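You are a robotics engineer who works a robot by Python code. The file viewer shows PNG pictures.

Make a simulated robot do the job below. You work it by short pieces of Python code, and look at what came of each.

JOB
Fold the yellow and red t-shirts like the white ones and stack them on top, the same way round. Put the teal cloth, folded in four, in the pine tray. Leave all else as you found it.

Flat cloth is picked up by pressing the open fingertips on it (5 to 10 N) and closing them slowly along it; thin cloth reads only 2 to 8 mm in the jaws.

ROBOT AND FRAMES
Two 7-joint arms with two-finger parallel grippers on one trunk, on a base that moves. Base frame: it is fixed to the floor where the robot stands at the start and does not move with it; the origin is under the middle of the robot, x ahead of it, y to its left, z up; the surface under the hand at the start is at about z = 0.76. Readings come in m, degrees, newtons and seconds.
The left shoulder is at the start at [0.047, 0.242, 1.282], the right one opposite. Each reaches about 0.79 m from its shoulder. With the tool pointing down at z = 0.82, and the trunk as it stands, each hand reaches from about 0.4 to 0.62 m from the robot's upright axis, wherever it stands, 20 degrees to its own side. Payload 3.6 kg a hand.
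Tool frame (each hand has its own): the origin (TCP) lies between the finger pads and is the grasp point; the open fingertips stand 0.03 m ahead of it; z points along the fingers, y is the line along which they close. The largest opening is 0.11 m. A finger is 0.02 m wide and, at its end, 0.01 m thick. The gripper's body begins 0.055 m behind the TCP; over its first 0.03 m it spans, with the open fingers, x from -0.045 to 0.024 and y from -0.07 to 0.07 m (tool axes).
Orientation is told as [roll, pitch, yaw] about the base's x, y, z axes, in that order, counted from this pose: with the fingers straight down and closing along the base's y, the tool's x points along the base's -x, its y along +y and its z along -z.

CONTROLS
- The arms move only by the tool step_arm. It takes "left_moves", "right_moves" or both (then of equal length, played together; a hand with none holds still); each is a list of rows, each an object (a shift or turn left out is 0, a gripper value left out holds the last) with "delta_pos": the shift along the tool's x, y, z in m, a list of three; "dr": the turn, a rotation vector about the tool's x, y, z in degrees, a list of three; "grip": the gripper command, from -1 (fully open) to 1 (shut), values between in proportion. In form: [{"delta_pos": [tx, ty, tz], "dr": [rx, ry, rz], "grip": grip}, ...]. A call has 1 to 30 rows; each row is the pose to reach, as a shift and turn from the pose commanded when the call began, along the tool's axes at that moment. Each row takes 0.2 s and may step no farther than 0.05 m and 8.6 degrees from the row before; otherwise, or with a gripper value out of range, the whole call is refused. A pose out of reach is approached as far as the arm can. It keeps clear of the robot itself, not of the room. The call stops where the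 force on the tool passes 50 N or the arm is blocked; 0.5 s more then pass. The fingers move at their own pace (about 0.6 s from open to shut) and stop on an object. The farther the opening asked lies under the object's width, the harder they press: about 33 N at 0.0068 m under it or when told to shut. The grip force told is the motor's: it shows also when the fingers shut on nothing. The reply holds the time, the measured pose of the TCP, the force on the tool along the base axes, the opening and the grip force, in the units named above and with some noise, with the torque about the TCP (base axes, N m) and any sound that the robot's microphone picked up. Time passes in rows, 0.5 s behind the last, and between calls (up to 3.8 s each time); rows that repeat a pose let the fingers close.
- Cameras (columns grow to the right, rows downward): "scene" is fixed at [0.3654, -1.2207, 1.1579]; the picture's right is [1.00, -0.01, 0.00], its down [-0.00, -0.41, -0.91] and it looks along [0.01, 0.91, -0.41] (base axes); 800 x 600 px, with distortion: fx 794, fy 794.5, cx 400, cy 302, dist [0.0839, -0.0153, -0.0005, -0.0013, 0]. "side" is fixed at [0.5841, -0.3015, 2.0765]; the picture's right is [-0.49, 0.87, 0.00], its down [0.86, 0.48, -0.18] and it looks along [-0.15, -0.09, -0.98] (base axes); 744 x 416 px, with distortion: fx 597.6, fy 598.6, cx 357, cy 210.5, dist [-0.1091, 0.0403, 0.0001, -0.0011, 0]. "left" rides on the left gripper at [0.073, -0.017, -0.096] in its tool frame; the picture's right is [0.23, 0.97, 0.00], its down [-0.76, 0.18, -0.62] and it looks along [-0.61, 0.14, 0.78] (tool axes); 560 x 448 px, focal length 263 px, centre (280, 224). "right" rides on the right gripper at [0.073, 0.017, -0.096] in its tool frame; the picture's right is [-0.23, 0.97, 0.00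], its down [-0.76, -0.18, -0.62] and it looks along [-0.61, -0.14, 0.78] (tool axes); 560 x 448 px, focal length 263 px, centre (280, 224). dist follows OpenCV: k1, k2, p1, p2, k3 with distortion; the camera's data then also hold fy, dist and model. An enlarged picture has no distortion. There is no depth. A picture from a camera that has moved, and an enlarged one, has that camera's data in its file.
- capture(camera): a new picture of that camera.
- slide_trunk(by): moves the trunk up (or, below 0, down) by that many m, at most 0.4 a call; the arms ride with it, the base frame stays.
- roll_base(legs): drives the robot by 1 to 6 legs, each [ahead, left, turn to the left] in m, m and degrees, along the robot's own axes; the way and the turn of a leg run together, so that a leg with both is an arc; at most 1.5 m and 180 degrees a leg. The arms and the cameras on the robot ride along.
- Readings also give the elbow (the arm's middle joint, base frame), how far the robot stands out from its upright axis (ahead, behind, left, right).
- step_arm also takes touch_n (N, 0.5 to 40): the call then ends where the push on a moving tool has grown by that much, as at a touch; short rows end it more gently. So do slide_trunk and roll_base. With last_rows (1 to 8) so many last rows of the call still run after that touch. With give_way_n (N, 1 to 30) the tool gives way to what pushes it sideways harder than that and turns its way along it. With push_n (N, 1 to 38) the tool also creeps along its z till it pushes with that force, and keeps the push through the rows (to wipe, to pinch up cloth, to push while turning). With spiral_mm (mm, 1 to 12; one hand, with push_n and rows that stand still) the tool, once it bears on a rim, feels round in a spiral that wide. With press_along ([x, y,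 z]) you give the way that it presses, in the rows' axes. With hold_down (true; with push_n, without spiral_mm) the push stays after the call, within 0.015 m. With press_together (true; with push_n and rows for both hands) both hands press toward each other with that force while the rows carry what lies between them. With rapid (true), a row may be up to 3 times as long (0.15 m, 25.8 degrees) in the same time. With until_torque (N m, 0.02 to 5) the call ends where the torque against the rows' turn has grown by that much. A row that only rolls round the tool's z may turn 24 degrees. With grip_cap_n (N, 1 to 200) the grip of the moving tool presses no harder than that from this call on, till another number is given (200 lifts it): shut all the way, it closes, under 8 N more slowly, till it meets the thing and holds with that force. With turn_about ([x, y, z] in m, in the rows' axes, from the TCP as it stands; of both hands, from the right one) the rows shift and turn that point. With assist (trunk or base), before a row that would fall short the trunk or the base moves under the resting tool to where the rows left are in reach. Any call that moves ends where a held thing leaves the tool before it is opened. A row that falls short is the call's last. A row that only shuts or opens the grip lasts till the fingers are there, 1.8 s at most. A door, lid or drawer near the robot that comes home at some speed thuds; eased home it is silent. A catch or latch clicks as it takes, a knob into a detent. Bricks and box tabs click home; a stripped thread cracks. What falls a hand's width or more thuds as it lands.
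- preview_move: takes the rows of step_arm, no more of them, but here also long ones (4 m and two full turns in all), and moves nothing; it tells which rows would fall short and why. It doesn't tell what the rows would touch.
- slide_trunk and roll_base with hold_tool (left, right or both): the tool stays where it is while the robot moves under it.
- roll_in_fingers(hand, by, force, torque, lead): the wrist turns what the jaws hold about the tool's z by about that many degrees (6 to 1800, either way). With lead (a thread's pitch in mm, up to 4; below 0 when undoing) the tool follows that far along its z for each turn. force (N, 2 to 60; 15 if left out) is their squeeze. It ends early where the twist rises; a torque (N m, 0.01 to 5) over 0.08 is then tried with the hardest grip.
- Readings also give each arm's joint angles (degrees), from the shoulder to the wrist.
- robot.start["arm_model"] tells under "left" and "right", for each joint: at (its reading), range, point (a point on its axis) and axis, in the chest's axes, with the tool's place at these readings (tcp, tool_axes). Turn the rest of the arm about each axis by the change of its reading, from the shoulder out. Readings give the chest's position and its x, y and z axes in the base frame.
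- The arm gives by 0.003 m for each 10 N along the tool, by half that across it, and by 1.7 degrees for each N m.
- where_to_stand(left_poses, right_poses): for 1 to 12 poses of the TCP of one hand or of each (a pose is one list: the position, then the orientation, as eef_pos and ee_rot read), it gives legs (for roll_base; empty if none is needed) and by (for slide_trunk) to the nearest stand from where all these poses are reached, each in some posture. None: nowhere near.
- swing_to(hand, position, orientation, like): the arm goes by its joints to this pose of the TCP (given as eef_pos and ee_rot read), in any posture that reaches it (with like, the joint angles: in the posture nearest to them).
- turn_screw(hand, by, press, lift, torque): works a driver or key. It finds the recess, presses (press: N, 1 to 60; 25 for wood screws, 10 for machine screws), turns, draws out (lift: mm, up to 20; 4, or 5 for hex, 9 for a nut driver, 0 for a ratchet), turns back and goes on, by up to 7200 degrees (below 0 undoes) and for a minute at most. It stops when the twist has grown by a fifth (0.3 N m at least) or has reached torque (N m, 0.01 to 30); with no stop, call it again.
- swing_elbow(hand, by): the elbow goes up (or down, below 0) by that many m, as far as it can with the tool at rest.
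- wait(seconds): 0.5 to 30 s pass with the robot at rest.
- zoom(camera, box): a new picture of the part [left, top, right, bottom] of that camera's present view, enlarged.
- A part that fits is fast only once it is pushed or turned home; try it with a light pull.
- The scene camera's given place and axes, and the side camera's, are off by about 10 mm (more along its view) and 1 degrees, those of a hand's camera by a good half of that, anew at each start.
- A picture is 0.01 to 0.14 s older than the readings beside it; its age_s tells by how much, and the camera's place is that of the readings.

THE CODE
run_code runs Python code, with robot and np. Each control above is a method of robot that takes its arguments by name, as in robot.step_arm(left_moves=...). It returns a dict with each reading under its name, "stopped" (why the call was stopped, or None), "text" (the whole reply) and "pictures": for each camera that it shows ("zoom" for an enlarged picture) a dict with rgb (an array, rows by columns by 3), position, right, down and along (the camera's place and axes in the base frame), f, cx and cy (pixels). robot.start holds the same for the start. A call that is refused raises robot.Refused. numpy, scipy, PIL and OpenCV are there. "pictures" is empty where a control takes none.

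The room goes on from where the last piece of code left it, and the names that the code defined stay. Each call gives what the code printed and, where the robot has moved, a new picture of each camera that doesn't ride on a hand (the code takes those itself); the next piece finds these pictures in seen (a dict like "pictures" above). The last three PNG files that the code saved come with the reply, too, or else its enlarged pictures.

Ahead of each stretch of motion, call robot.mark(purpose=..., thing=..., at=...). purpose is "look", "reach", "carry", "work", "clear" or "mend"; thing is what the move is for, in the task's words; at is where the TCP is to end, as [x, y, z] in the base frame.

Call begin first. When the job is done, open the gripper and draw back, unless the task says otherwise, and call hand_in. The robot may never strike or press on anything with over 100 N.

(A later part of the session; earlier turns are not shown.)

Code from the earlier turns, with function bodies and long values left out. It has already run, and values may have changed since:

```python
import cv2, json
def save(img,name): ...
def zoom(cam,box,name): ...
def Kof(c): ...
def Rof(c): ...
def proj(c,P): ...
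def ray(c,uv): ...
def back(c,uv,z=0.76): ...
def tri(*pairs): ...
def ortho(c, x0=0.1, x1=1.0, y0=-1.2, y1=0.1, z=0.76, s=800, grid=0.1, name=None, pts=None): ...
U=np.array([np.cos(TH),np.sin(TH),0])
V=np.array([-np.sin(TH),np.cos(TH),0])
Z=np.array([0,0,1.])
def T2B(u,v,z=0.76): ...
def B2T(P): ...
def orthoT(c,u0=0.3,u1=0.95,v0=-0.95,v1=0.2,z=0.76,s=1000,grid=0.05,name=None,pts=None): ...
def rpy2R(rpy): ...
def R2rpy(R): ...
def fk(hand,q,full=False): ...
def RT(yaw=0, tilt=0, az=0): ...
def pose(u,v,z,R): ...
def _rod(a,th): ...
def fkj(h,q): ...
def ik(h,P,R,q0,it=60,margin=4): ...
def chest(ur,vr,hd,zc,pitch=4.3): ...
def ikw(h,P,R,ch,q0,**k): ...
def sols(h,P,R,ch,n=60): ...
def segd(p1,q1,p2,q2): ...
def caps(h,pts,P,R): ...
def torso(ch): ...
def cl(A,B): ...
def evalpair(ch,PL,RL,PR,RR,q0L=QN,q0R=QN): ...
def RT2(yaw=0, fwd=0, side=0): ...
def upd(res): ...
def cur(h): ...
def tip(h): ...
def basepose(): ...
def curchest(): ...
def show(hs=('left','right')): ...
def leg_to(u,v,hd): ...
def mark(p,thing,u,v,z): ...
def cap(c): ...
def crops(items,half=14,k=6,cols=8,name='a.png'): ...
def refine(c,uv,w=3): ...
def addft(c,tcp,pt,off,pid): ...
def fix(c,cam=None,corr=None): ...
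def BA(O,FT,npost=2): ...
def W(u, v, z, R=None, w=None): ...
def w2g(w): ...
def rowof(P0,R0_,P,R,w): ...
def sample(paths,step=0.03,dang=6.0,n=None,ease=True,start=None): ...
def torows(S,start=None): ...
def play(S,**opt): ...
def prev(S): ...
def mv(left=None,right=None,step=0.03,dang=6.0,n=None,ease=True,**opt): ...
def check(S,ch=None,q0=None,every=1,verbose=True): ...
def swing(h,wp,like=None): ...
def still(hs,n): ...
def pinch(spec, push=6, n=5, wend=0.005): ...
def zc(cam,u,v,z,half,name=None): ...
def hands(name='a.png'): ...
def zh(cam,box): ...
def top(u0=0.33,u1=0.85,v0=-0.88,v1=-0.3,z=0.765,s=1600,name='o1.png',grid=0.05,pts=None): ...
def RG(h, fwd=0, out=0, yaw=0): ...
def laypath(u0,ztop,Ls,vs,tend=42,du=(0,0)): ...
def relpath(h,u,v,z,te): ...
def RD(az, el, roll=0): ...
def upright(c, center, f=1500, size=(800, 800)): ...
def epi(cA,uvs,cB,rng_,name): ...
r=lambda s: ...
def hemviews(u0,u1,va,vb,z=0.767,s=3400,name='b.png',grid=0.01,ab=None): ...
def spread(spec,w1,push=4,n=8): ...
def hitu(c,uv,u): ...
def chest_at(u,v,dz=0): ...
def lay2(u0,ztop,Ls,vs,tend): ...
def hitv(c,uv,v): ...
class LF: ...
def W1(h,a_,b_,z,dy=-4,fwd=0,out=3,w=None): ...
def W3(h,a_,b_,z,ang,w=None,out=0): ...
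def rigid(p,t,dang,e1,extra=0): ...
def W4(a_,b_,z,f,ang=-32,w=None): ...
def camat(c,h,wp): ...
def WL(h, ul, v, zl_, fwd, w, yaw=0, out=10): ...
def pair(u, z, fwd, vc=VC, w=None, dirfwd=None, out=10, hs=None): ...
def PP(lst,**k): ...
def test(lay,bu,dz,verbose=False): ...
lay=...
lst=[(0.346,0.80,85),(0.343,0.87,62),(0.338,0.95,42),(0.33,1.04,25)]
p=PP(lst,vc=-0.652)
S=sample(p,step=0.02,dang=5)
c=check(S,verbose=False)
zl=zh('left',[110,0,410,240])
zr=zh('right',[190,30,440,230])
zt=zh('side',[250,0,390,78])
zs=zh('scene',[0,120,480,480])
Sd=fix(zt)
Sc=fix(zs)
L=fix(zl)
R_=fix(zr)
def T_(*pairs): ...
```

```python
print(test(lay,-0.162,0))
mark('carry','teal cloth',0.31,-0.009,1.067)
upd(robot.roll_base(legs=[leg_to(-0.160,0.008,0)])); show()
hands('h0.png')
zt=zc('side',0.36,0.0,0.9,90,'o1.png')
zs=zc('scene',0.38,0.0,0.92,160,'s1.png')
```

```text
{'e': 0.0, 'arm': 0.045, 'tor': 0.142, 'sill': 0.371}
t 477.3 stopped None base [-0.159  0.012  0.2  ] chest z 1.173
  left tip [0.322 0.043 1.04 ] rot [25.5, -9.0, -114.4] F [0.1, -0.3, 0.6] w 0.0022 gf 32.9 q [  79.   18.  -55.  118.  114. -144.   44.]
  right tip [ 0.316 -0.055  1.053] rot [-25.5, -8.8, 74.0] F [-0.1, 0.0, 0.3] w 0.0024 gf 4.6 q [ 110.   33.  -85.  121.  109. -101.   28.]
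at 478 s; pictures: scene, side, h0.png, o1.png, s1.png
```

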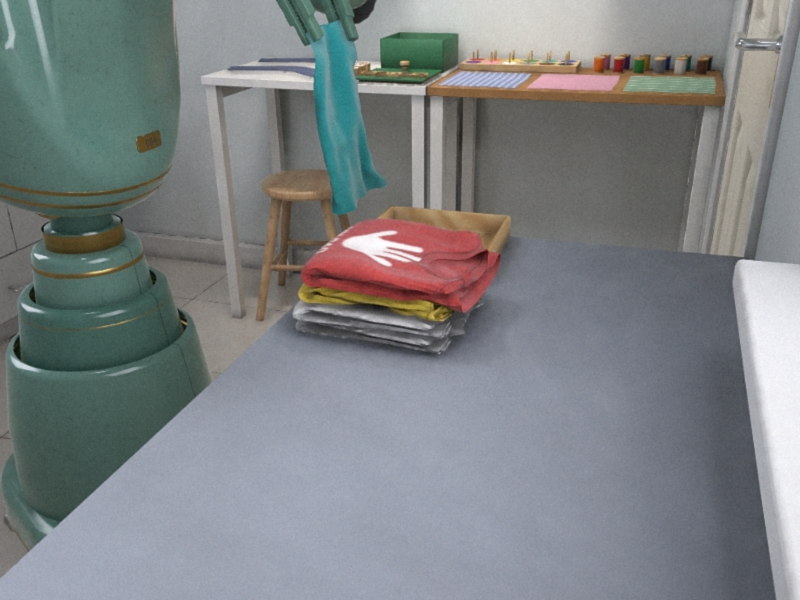

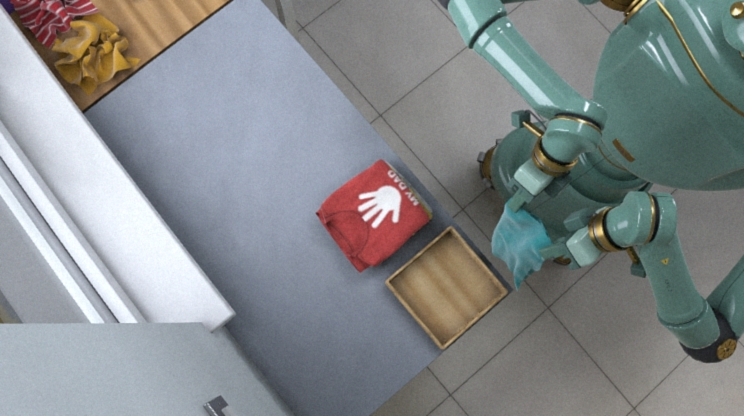

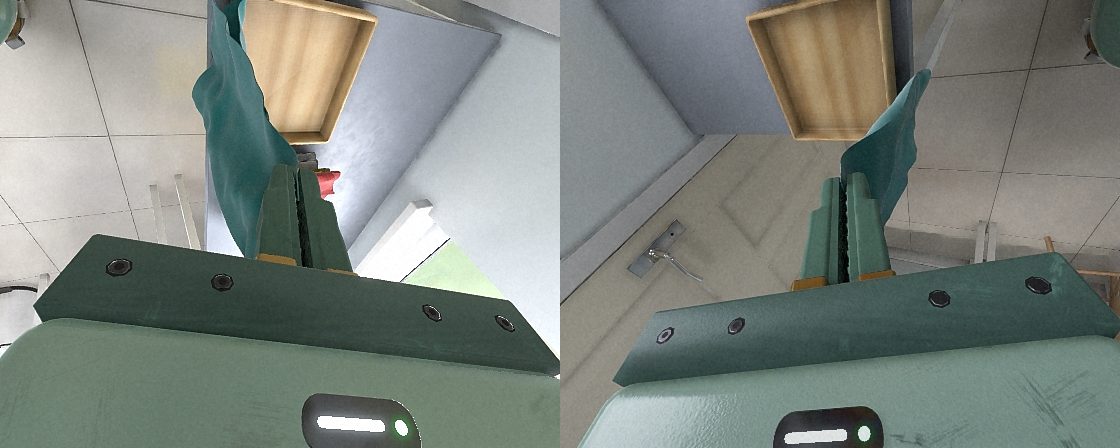

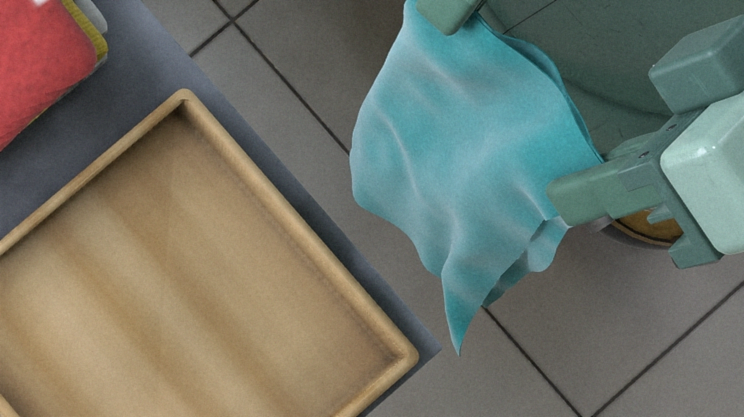

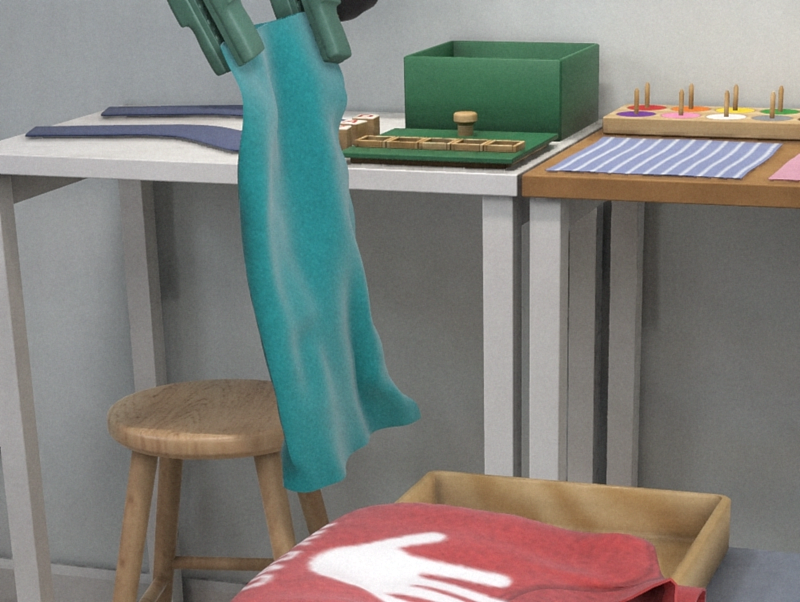

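```python
Sd=fix(zt); Sc=fix(zs)
print('top corner',T_((Sd,(459,355)),(Sc,(421,419))))
print('fold corner',T_((Sd,(355,200)),(Sc,(286,488))))
print('mid',T_((Sd,(440,277)),(Sc,(370,433))))
def orthoU(c,u,v0,v1,z0,z1,s=2000):
    H=int((z1-z0)*s); Wd=int((v1-v0)*s)
    vv,zz=np.meshgrid(v1-(np.arange(Wd)+.5)/s, z1-(np.arange(H)+.5)/s)
    P=u*U+vv.reshape(-1,1)*V+zz.reshape(-1,1)*Z
    q=proj(c,P).astype(np.float32)
    img=cv2.remap(np.ascontiguousarray(c['rgb']),q[:,0].reshape(H,Wd),q[:,1].reshape(H,Wd),cv2.INTER_CUBIC)
    for y in np.arange(np.ceil(v0/0.05)*0.05,v1,0.05):
        x=int((v1-y)*s); cv2.line(img,(x,0),(x,H),(255,255,0),1); cv2.putText(img,f'{y:.2f}',(x+2,12),0,0.4,(255,0,0),1)
    for y in np.arange(np.ceil(z0/0.05)*0.05,z1,0.05):
        x=int((z1-y)*s); cv2.line(img,(0,x),(Wd,x),(255,255,0),1); cv2.putText(img,f'{y:.2f}',(2,x-2),0,0.4,(255,0,0),1)
    return img
save(np.hstack([orthoU(Sc,0.33,-0.12,0.14,0.78,1.08),orthoU(Sd,0.33,-0.12,0.14,0.78,1.08)]),'a.png')
for h,c in (('left',Sd),('right',Sd),('left',Sc),('right',Sc)): print(h,np.round(proj(c,T2B(*tip(h)))))
```

```text
top corner (array([0.356, 0.093, 0.824]), [array([-1.5,  1.9]), array([-1.9, -0.4])])
fold corner (array([ 0.324, -0.005,  0.804]), [array([ 14.2, -24.2]), array([25.3,  4.5])])
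mid (array([0.337, 0.057, 0.823]), [array([-1.2,  1.5]), array([-1.5, -0.4])])
left [[573. 195.]]
right [[440.   8.]]
left [[324.  60.]]
right [[240.  54.]]
at 478 s; pictures: a.png
```

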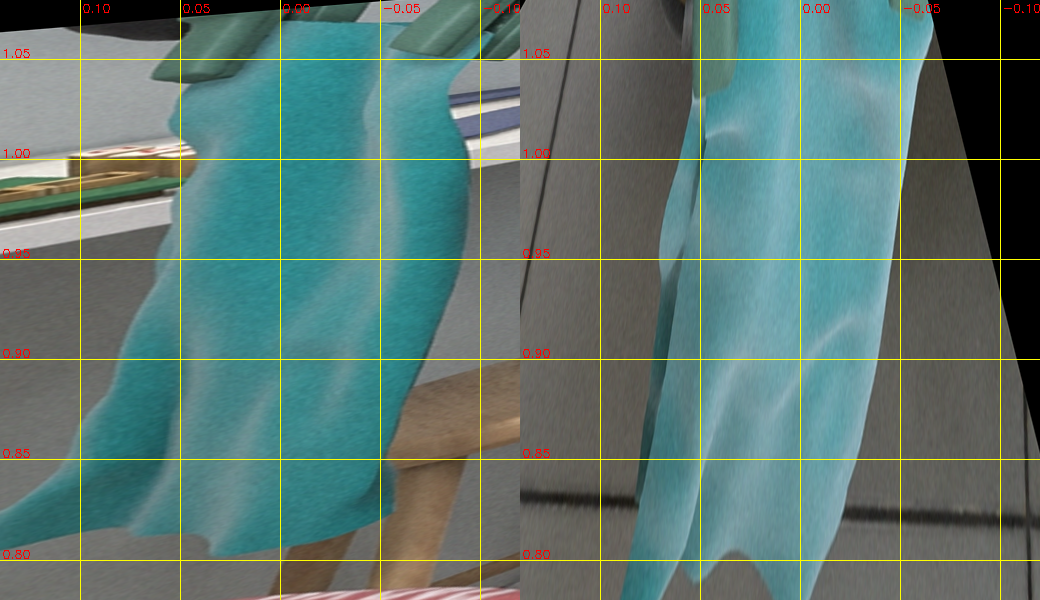

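```python
z1=zc('scene',0.32,0.0,1.05,60,'s1.png')
z2=zc('side',0.32,-0.005,1.05,55,'o1.png')
zl=zh('left',[240,110,360,206]); zr=zh('right',[230,120,350,216])
save(np.hstack([zl['rgb'],zr['rgb']]),'a.png')
R0c=fix(cap('right'),'right')
print('fold corner',T_((R0c,(368,70)),(Sc,(286,488))))
```

```text
fold corner (array([ 0.316, -0.023,  0.811]), [array([-0.6,  0.5]), array([-1.2,  0.5])])
at 478 s; pictures: s1.png, o1.png, a.png
```

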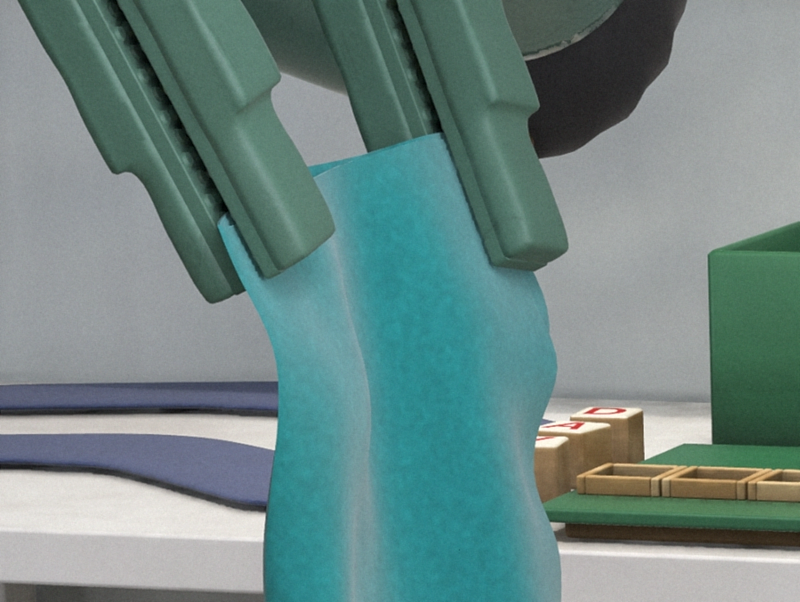

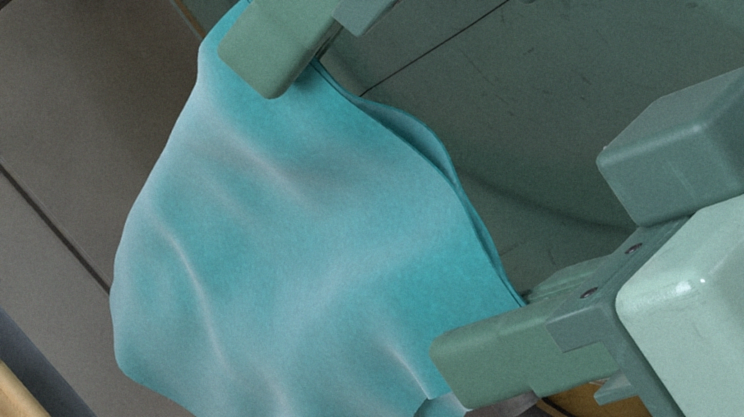

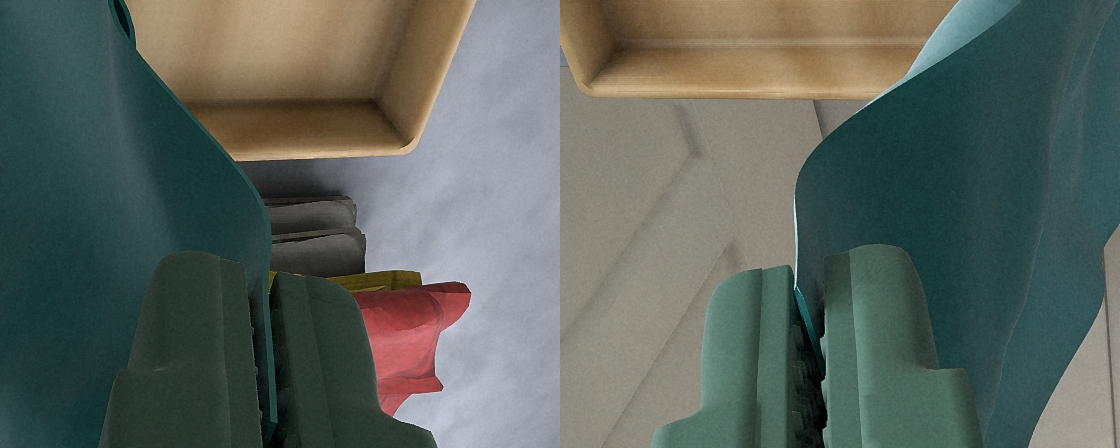

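```python
def pair2(u,z,fwd,dg=0.027,dirf=0,vc=-0.015,w=None,hs=0.0495,oL=14,oR=6):
    a=np.radians(dirf); d=np.array([np.sin(a),-np.cos(a)])
    return W(u,vc+hs,z,RG('left',fwd,oL),w),W(u-dg*d[0],vc-hs,z-dg*d[1],RG('right',fwd,oR),w)
def PP2(lst):
    ps=[pair2(*x[:3],**(x[3] if len(x)>3 else {})) for x in lst]; return {'left':[p[0] for p in ps],'right':[p[1] for p in ps]}
full=[(0.328,1.005,22),(0.355,0.992,20),(0.39,0.977,20),(0.445,0.925,20),(0.49,0.895,22),(0.522,0.884,25),(0.48,0.85,30,dict(dirf=30,dg=0.023)),(0.45,0.808,38,dict(dirf=60,dg=0.02)),(0.434,0.785,40,dict(dirf=85,dg=0.016))]
print(check(sample(PP2(full),step=0.02),verbose=False))
S=sample(PP2(full[:3]),step=0.011,dang=3); print(len(S['left']))
mark('carry','teal cloth',0.38,-0.015,1.018)
play(S); show()
hands('h0.png')
zt=zc('side',0.40,0.0,0.85,90,'o1.png')
zs=zc('scene',0.42,0.0,0.88,130,'s1.png')
```

```text
{'e': 0.0, 'arm': 0.043, 'tor': 0.118, 'sill': 0.365}
13
t 481.1 stopped None base [-0.159  0.012  0.2  ] chest z 1.1731
  left tip [0.391 0.034 0.977] rot [20.7, -13.0, -115.2] F [0.0, 0.1, 0.3] w 0.0022 gf 33.8 q [  67.   12.  -46.  100.   94. -131.   14.]
  right tip [ 0.39  -0.063  1.004] rot [-20.2, -5.6, 71.9] F [0.2, -0.1, 0.1] w 0.0024 gf 4.4 q [102.  28. -87. 102. 107. -99.  13.]
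at 481 s; pictures: scene, side, h0.png, o1.png, s1.png
```

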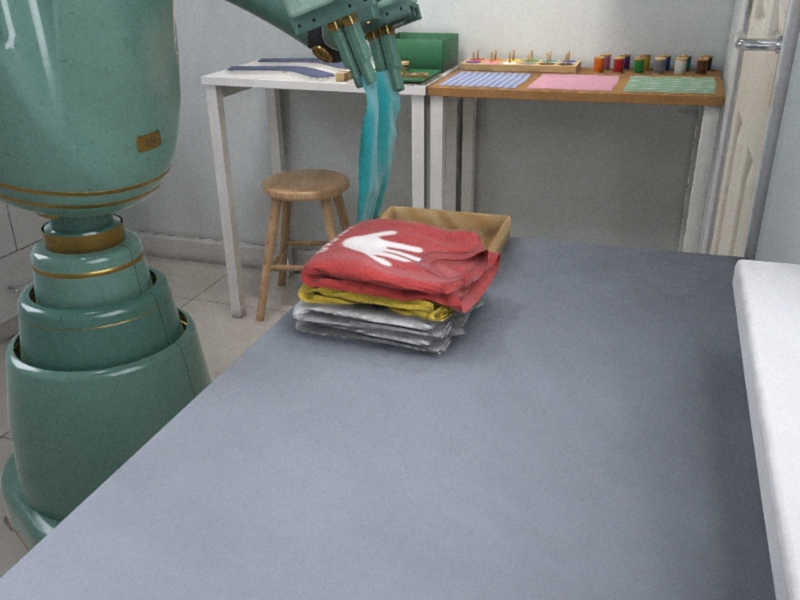

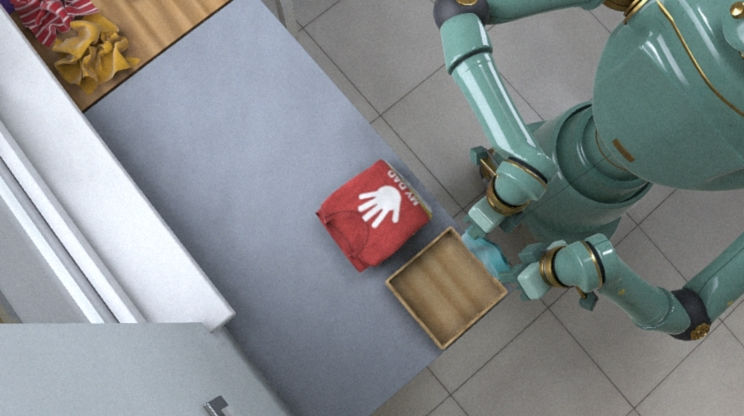

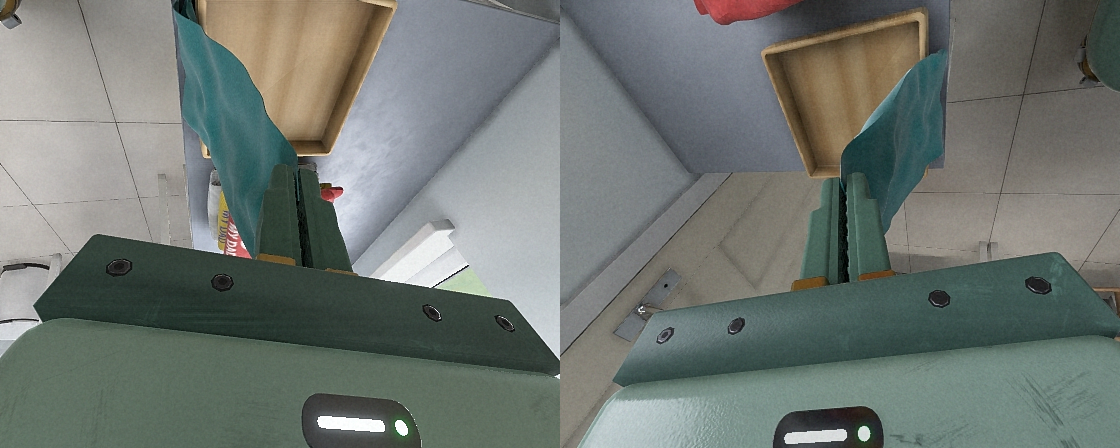

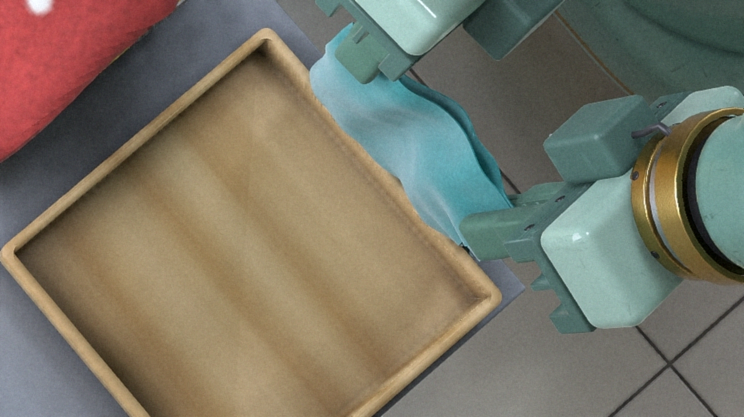

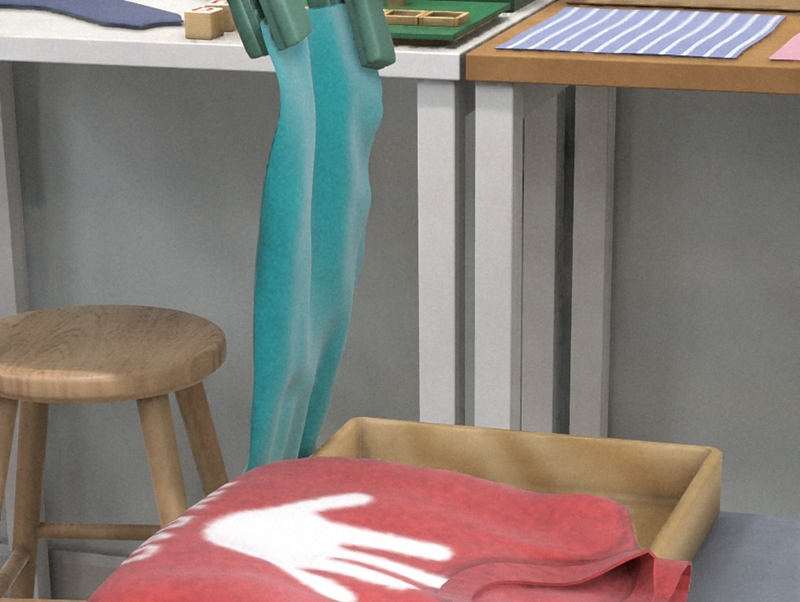

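```python
zl=zh('left',[130,0,350,176]); zr=zh('right',[230,0,450,176])
save(np.hstack([zl['rgb'],zr['rgb']]),'a.png')
L=fix(zl);R_=fix(zr)
a1=orthoT(L,0.30,0.60,-0.14,0.12,z=0.79,s=1900,grid=0.02); a2=orthoT(R_,0.30,0.60,-0.14,0.12,z=0.79,s=1900,grid=0.02)
save(np.hstack([a1,a2]),'o1.png')
```

```text
at 481 s; pictures: a.png, o1.png
```

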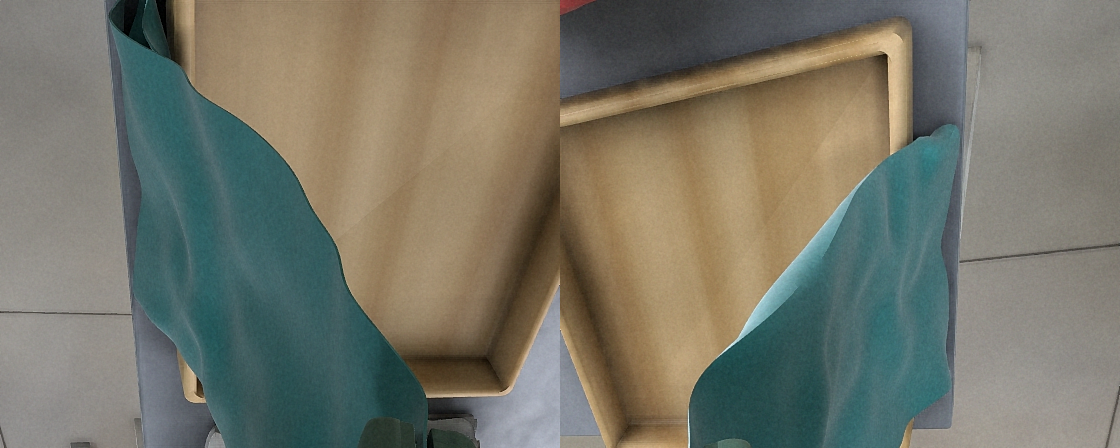

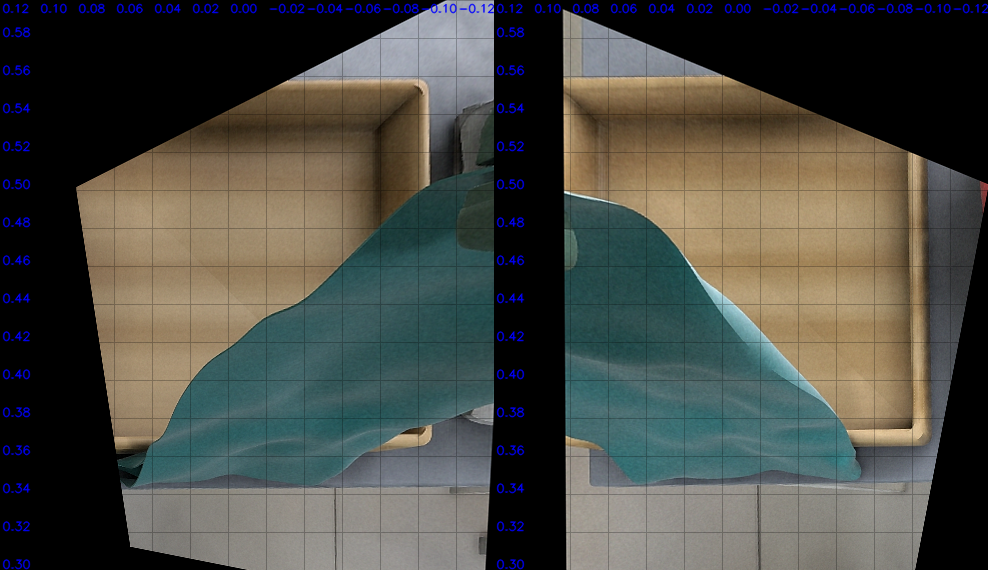

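```python
lst=[(0.418,0.945,20),(0.447,0.912,20,dict(dg=0.026)),(0.487,0.893,22,dict(dg=0.025)),(0.518,0.884,25,dict(dg=0.024))]
S=sample(PP2(lst),step=0.010,dang=3); print(len(S['left']),check(S,verbose=False))
mark('work','teal cloth',0.505,-0.015,0.923)
play(S); show()
a,b=hands('h0.png')
L=fix(a,'left');R_=fix(b,'right')
a1=orthoT(L,0.34,0.60,-0.14,0.12,z=0.772,s=2000,grid=0.02); a2=orthoT(R_,0.34,0.60,-0.14,0.12,z=0.772,s=2000,grid=0.02)
save(np.hstack([a1,a2]),'o1.png')
zs=zc('scene',0.47,0.0,0.84,110,'s1.png')
```

```text
21 {'e': 0.0, 'arm': 0.046, 'tor': 0.166, 'sill': 0.366}
t 485.9 stopped None base [-0.159  0.012  0.2  ] chest z 1.173
  left tip [0.517 0.034 0.883] rot [25.7, -12.7, -116.4] F [-0.3, 0.2, -0.9] w 0.0022 gf 33.4 q [ 67.   3. -44.  63.  63. -93. -28.]
  right tip [ 0.518 -0.066  0.908] rot [-25.0, -5.6, 72.2] F [0.2, 0.1, 0.0] w 0.0024 gf 4.0 q [ 89.  17. -84.  68.  87. -81. -14.]
at 486 s; pictures: scene, side, h0.png, o1.png, s1.png
```

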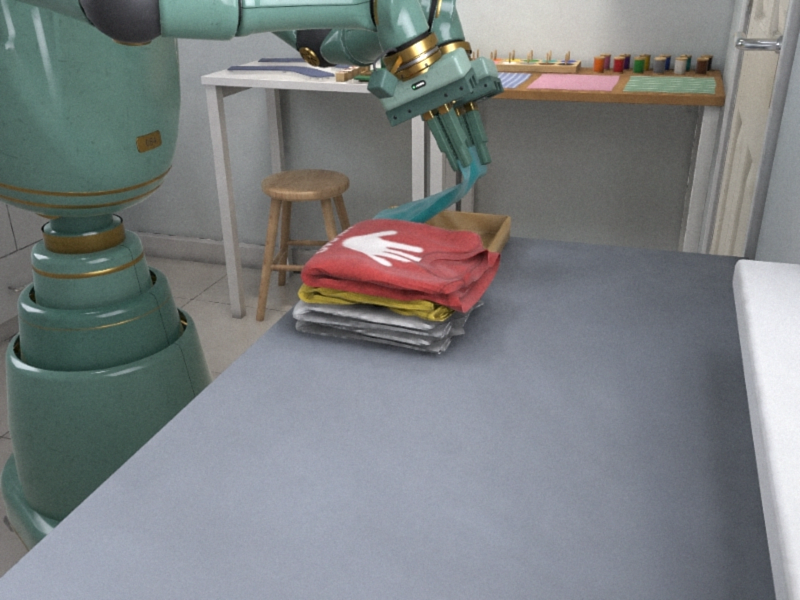

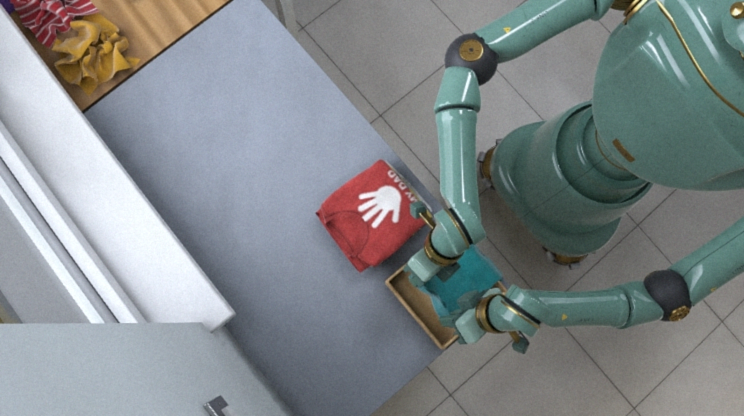

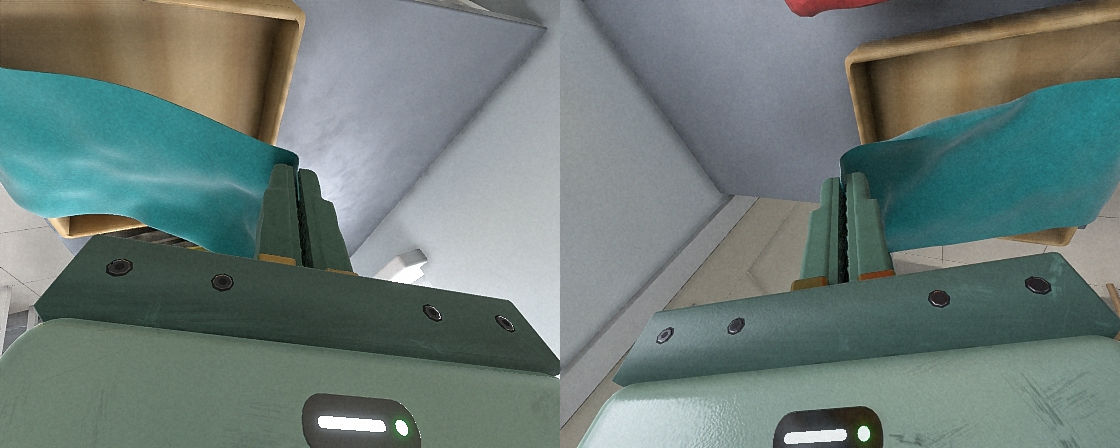

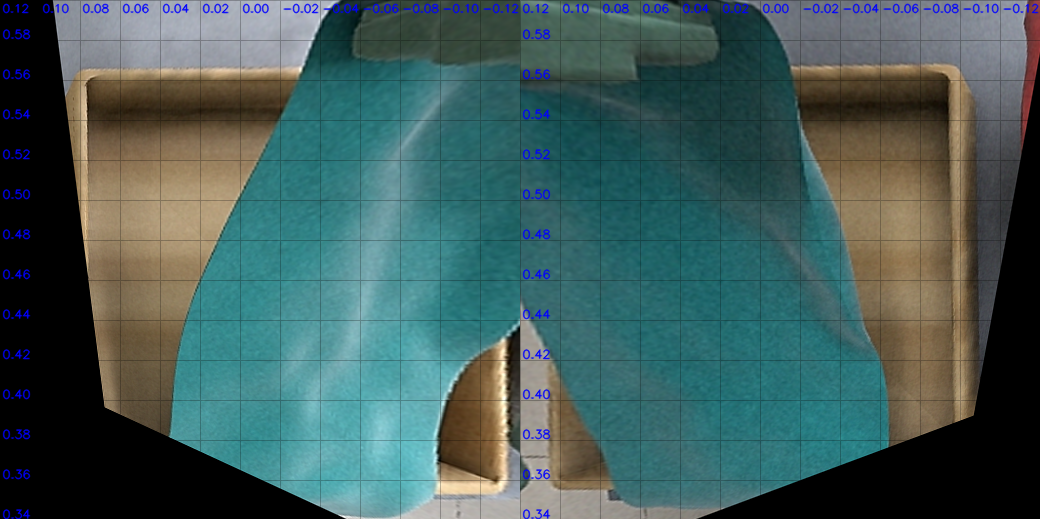

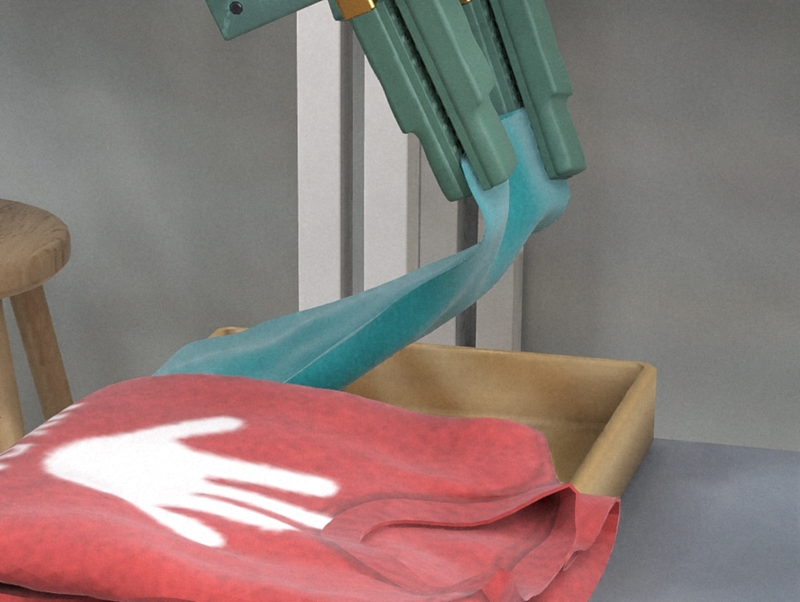

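```python
img=top(0.32,0.62,-0.17,0.13,z=0.795,s=2600,name='o1.png',grid=0.02)
zl=zh('left',[0,40,300,280]); zr=zh('right',[260,40,560,280])
save(np.hstack([zl['rgb'],zr['rgb']]),'a.png')
Sc=fix(zs)
for p in [(470,195),(480,240),(400,280),(330,303),(260,325),(190,343),(158,372)]: print('fold edge',p,hitv(Sc,p,-0.075))
for p in [(570,185),(535,228),(480,297),(420,340),(345,388)]: print('open edge',p,hitv(Sc,p,0.05))
print('tray corner',hitv(Sc,(657,368),0.088), hitv(Sc,(222,328),0.085))
```

```text
fold edge (470, 195) [ 0.516 -0.075  0.904]
fold edge (480, 240) [ 0.52  -0.075  0.888]
fold edge (400, 280) [ 0.491 -0.075  0.871]
fold edge (330, 303) [ 0.466 -0.075  0.86 ]
fold edge (260, 325) [ 0.439 -0.075  0.85 ]
fold edge (190, 343) [ 0.412 -0.075  0.84 ]
fold edge (158, 372) [ 0.399 -0.075  0.828]
open edge (570, 185) [0.524 0.05  0.876]
open edge (535, 228) [0.51  0.05  0.858]
open edge (480, 297) [0.489 0.05  0.828]
open edge (420, 340) [0.464 0.05  0.808]
open edge (345, 388) [0.432 0.05  0.784]
tray corner [0.554 0.088 0.793] [0.367 0.085 0.793]
at 486 s; pictures: o1.png, a.png
```

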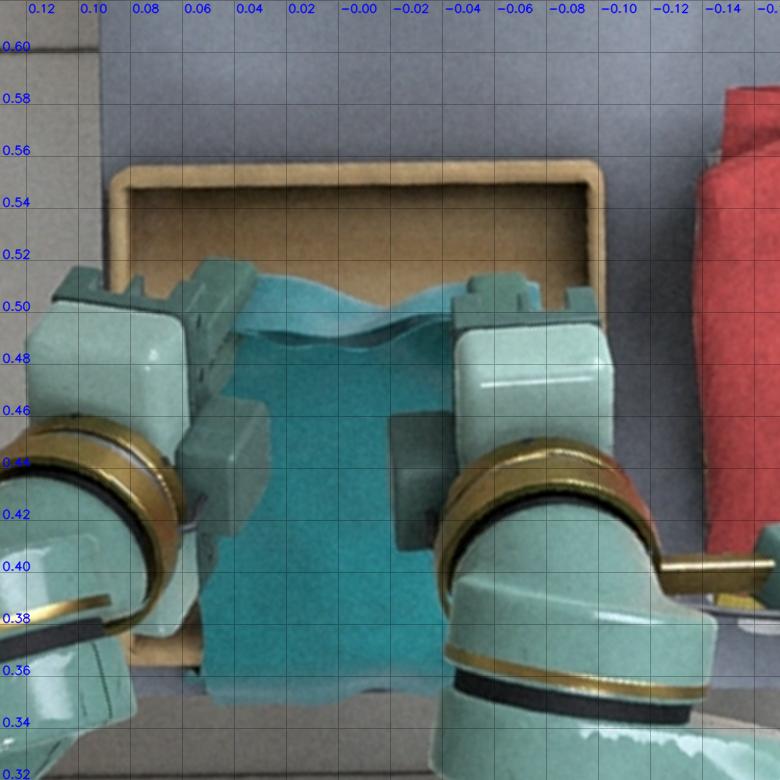

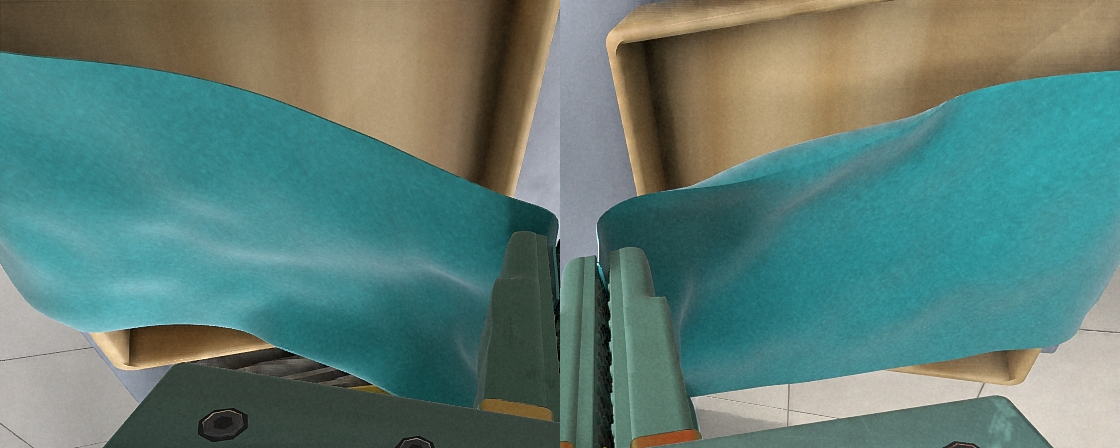

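```python
lst=[(0.543,0.862,22,dict(dg=0.026,dirf=-35)),(0.567,0.848,20,dict(dg=0.026,dirf=-60))]
S=sample(PP2(lst),step=0.009,dang=3); c=check(S,every=3); print(len(S['left']),c); print(prev(S)[:300])
if c['e']<0.002:
    mark('work','teal cloth',0.568,-0.015,0.882)
    play(S); show()
    a,b=hands('h0.png')
    img=top(0.32,0.62,-0.17,0.13,z=0.775,s=2600,name='o1.png',grid=0.02)
    zs=zc('scene',0.49,0.0,0.84,110,'s1.png')
```

```text
0 eL 0.000 eR 0.000 arm 0.048 tor 0.166 sill 0.364 [ 67.   3. -44.  62.  63. -92. -28.] [ 89.  16. -84.  67.  87. -81. -15.]
3 eL 0.000 eR 0.000 arm 0.047 tor 0.160 sill 0.348 [ 69.   1. -44.  54.  63. -89. -32.] [ 88.  12. -83.  57.  88. -79. -22.]
6 eL 0.000 eR 0.000 arm 0.047 tor 0.151 sill 0.330 [ 72.  -3. -43.  43.  63. -84. -39.] [ 88.   5. -81.  41.  90. -77. -32.]
9 eL 0.000 eR 0.004 arm 0.047 tor 0.128 sill 0.308 [ 79.  -9. -43.  23.  63. -75. -50.] [ 89.  -8. -78.  11.  92. -71. -52.]
12 eL 0.007 eR 0.027 arm 0.046 tor 0.117 sill 0.296 [ 83. -12. -42.  11.  64. -69. -57.] [ 88. -12. -75.   6.  91. -67. -57.]
12 eL 0.007 eR 0.027 arm 0.046 tor 0.117 sill 0.296 [ 83. -12. -42.  11.  64. -69. -57.] [ 88. -12. -73.   6.  89. -67. -57.]
13 {'e': 0.027, 'arm': 0.046, 'tor': 0.117, 'sill': 0.296}
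left hand would fall short: row 12, 13 (row 12: the arm is stretched; short by 0.006 m and 0.0 degrees; the last pose is in reach with the trunk moved by -0.15 m; with assist the robot looks for a place from which the rows are in reach)
right hand would fall short: row 10, 11, 12, 13 (row 10: the ar
at 486 s; pictures: scene, side
```

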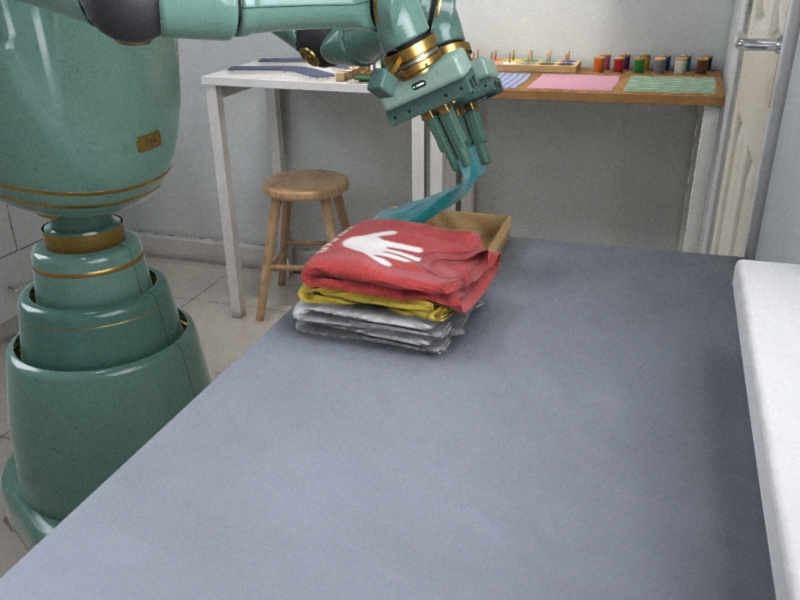

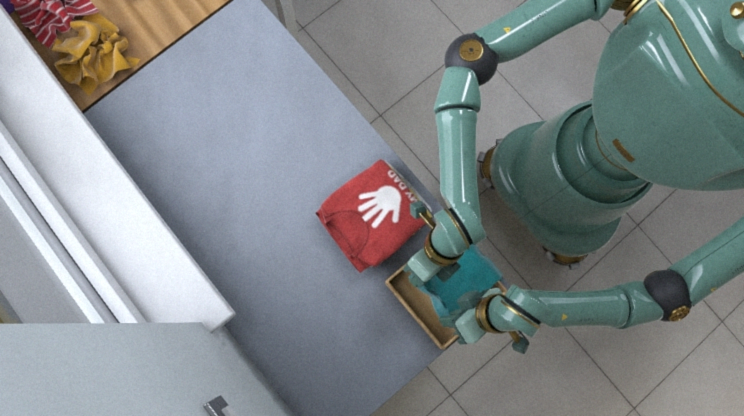

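```python
lst=[(0.546,0.862,32,dict(dg=0.026,dirf=-35)),(0.572,0.848,38,dict(dg=0.026,dirf=-60))]
S=sample(PP2(lst),step=0.009,dang=3); c=check(S,every=3); print(len(S['left']),c)
if c['e']<0.002:
    mark('work','teal cloth',0.565,-0.015,0.878)
    play(S); show()
    a,b=hands('h0.png')
    img=top(0.32,0.62,-0.17,0.13,z=0.775,s=2600,name='o1.png',grid=0.02)
    zs=zc('scene',0.49,0.0,0.84,110,'s1.png')
```

```text
0 eL 0.000 eR 0.000 arm 0.048 tor 0.166 sill 0.364 [ 67.   3. -44.  62.  63. -92. -28.] [ 89.  16. -84.  67.  86. -81. -15.]
3 eL 0.000 eR 0.000 arm 0.047 tor 0.165 sill 0.348 [ 66.   3. -45.  60.  59. -86. -31.] [ 87.  15. -84.  63.  82. -76. -18.]
6 eL 0.000 eR 0.000 arm 0.047 tor 0.164 sill 0.329 [ 66.   2. -46.  57.  54. -78. -35.] [ 86.  12. -84.  57.  76. -69. -22.]
9 eL 0.000 eR 0.000 arm 0.046 tor 0.161 sill 0.311 [ 66.   1. -47.  52.  50. -69. -39.] [ 84.   9. -85.  50.  71. -61. -26.]
12 eL 0.000 eR 0.000 arm 0.046 tor 0.159 sill 0.301 [ 67.   1. -48.  49.  47. -64. -41.] [ 83.   7. -85.  45.  68. -56. -28.]
12 eL 0.000 eR 0.000 arm 0.046 tor 0.159 sill 0.301 [ 67.   1. -48.  49.  47. -64. -41.] [ 83.   7. -85.  45.  68. -56. -28.]
13 {'e': 0.0, 'arm': 0.046, 'tor': 0.159, 'sill': 0.301}
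t 489.1 stopped None base [-0.159  0.012  0.2  ] chest z 1.173
  left tip [0.572 0.034 0.848] rot [38.7, -11.4, -119.1] F [0.2, -2.7, -0.5] w 0.0022 gf 32.9 q [ 66.   1. -48.  50.  48. -64. -41.]
  right tip [ 0.594 -0.064  0.861] rot [-38.2, -4.5, 73.5] F [-0.3, 2.9, 0.7] w 0.0025 gf 4.6 q [ 83.   7. -85.  45.  68. -57. -28.]
at 489 s; pictures: scene, side, h0.png, o1.png, s1.png
```

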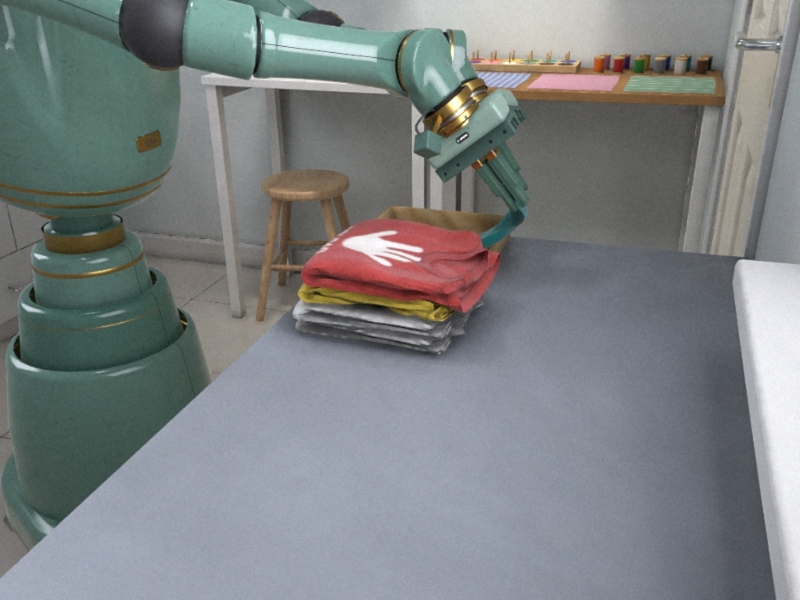

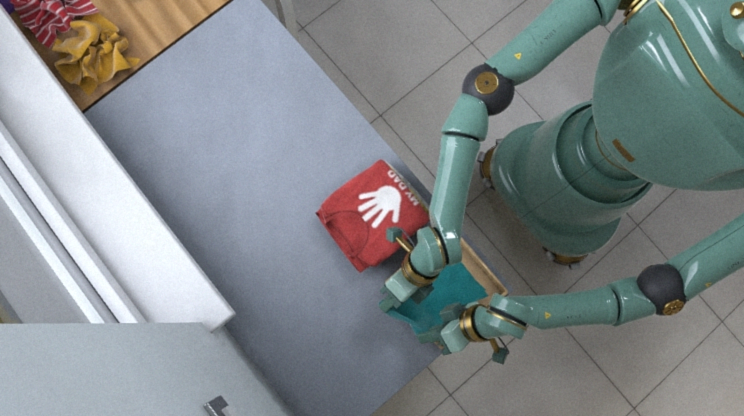

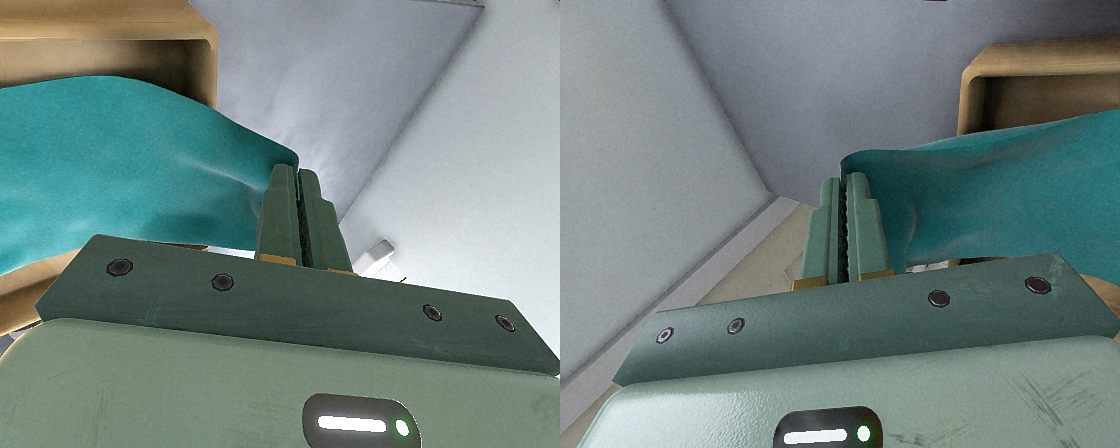

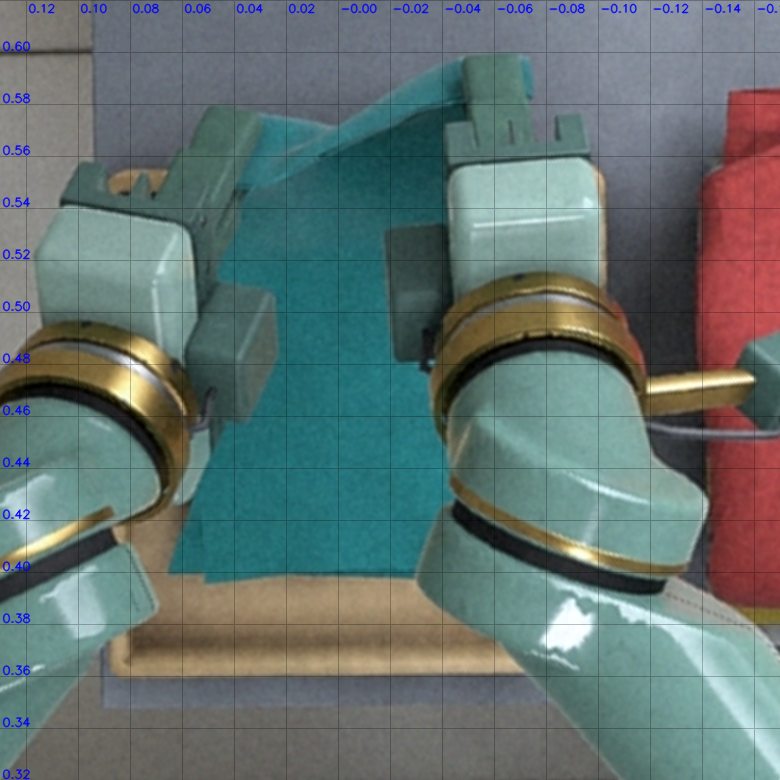

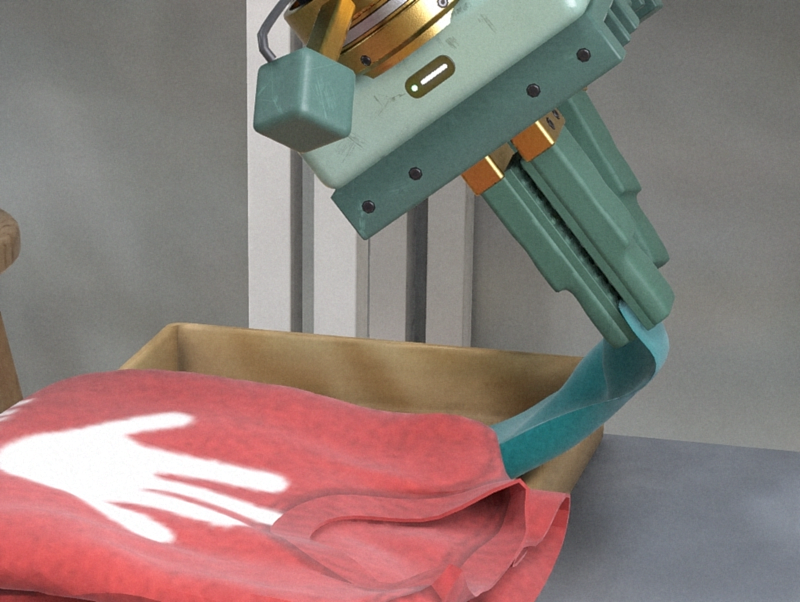

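```python
lst=[(0.55,0.864,33,dict(dg=0.022,dirf=-35,oL=13,oR=7,hs=0.049)),
     (0.515,0.870,28,dict(dg=0.019,dirf=5,oL=12,oR=8,hs=0.049,vc=-0.014)),
     (0.476,0.851,28,dict(dg=0.017,dirf=35,oL=11,oR=9,vc=-0.013)),
     (0.449,0.817,31,dict(dg=0.016,dirf=60,oL=10,oR=10,vc=-0.012)),
     (0.437,0.792,33,dict(dg=0.015,dirf=80,oL=10,oR=10,vc=-0.012))]
S=sample(PP2(lst),step=0.010,dang=3); c=check(S,verbose=False); print(len(S['left']),c)
if c['e']<0.002:
    mark('work','teal cloth',0.414,-0.012,0.818)
    play(S,touch_n=6) if False else play(S)
    show()
    a,b=hands('h0.png')
    img=top(0.32,0.62,-0.17,0.13,z=0.775,s=2600,name='o1.png',grid=0.02)
    zs=zc('scene',0.46,0.0,0.82,110,'s1.png')
```

```text
28 {'e': 0.0, 'arm': 0.044, 'tor': 0.159, 'sill': 0.302}
t 495.1 stopped None base [-0.159  0.012  0.2  ] chest z 1.1724
  left tip [0.437 0.038 0.792] rot [33.4, -8.2, -115.7] F [-0.3, 0.2, -0.2] w 0.0022 gf 32.8 q [ 48.  11. -52.  86.  43. -87. -16.]
  right tip [ 0.422 -0.061  0.794] rot [-33.0, -8.6, 74.8] F [0.0, 0.0, 0.1] w 0.0024 gf 4.8 q [ 73.  28. -91.  94.  55. -70.   7.]
at 495 s; pictures: scene, side, h0.png, o1.png, s1.png
```

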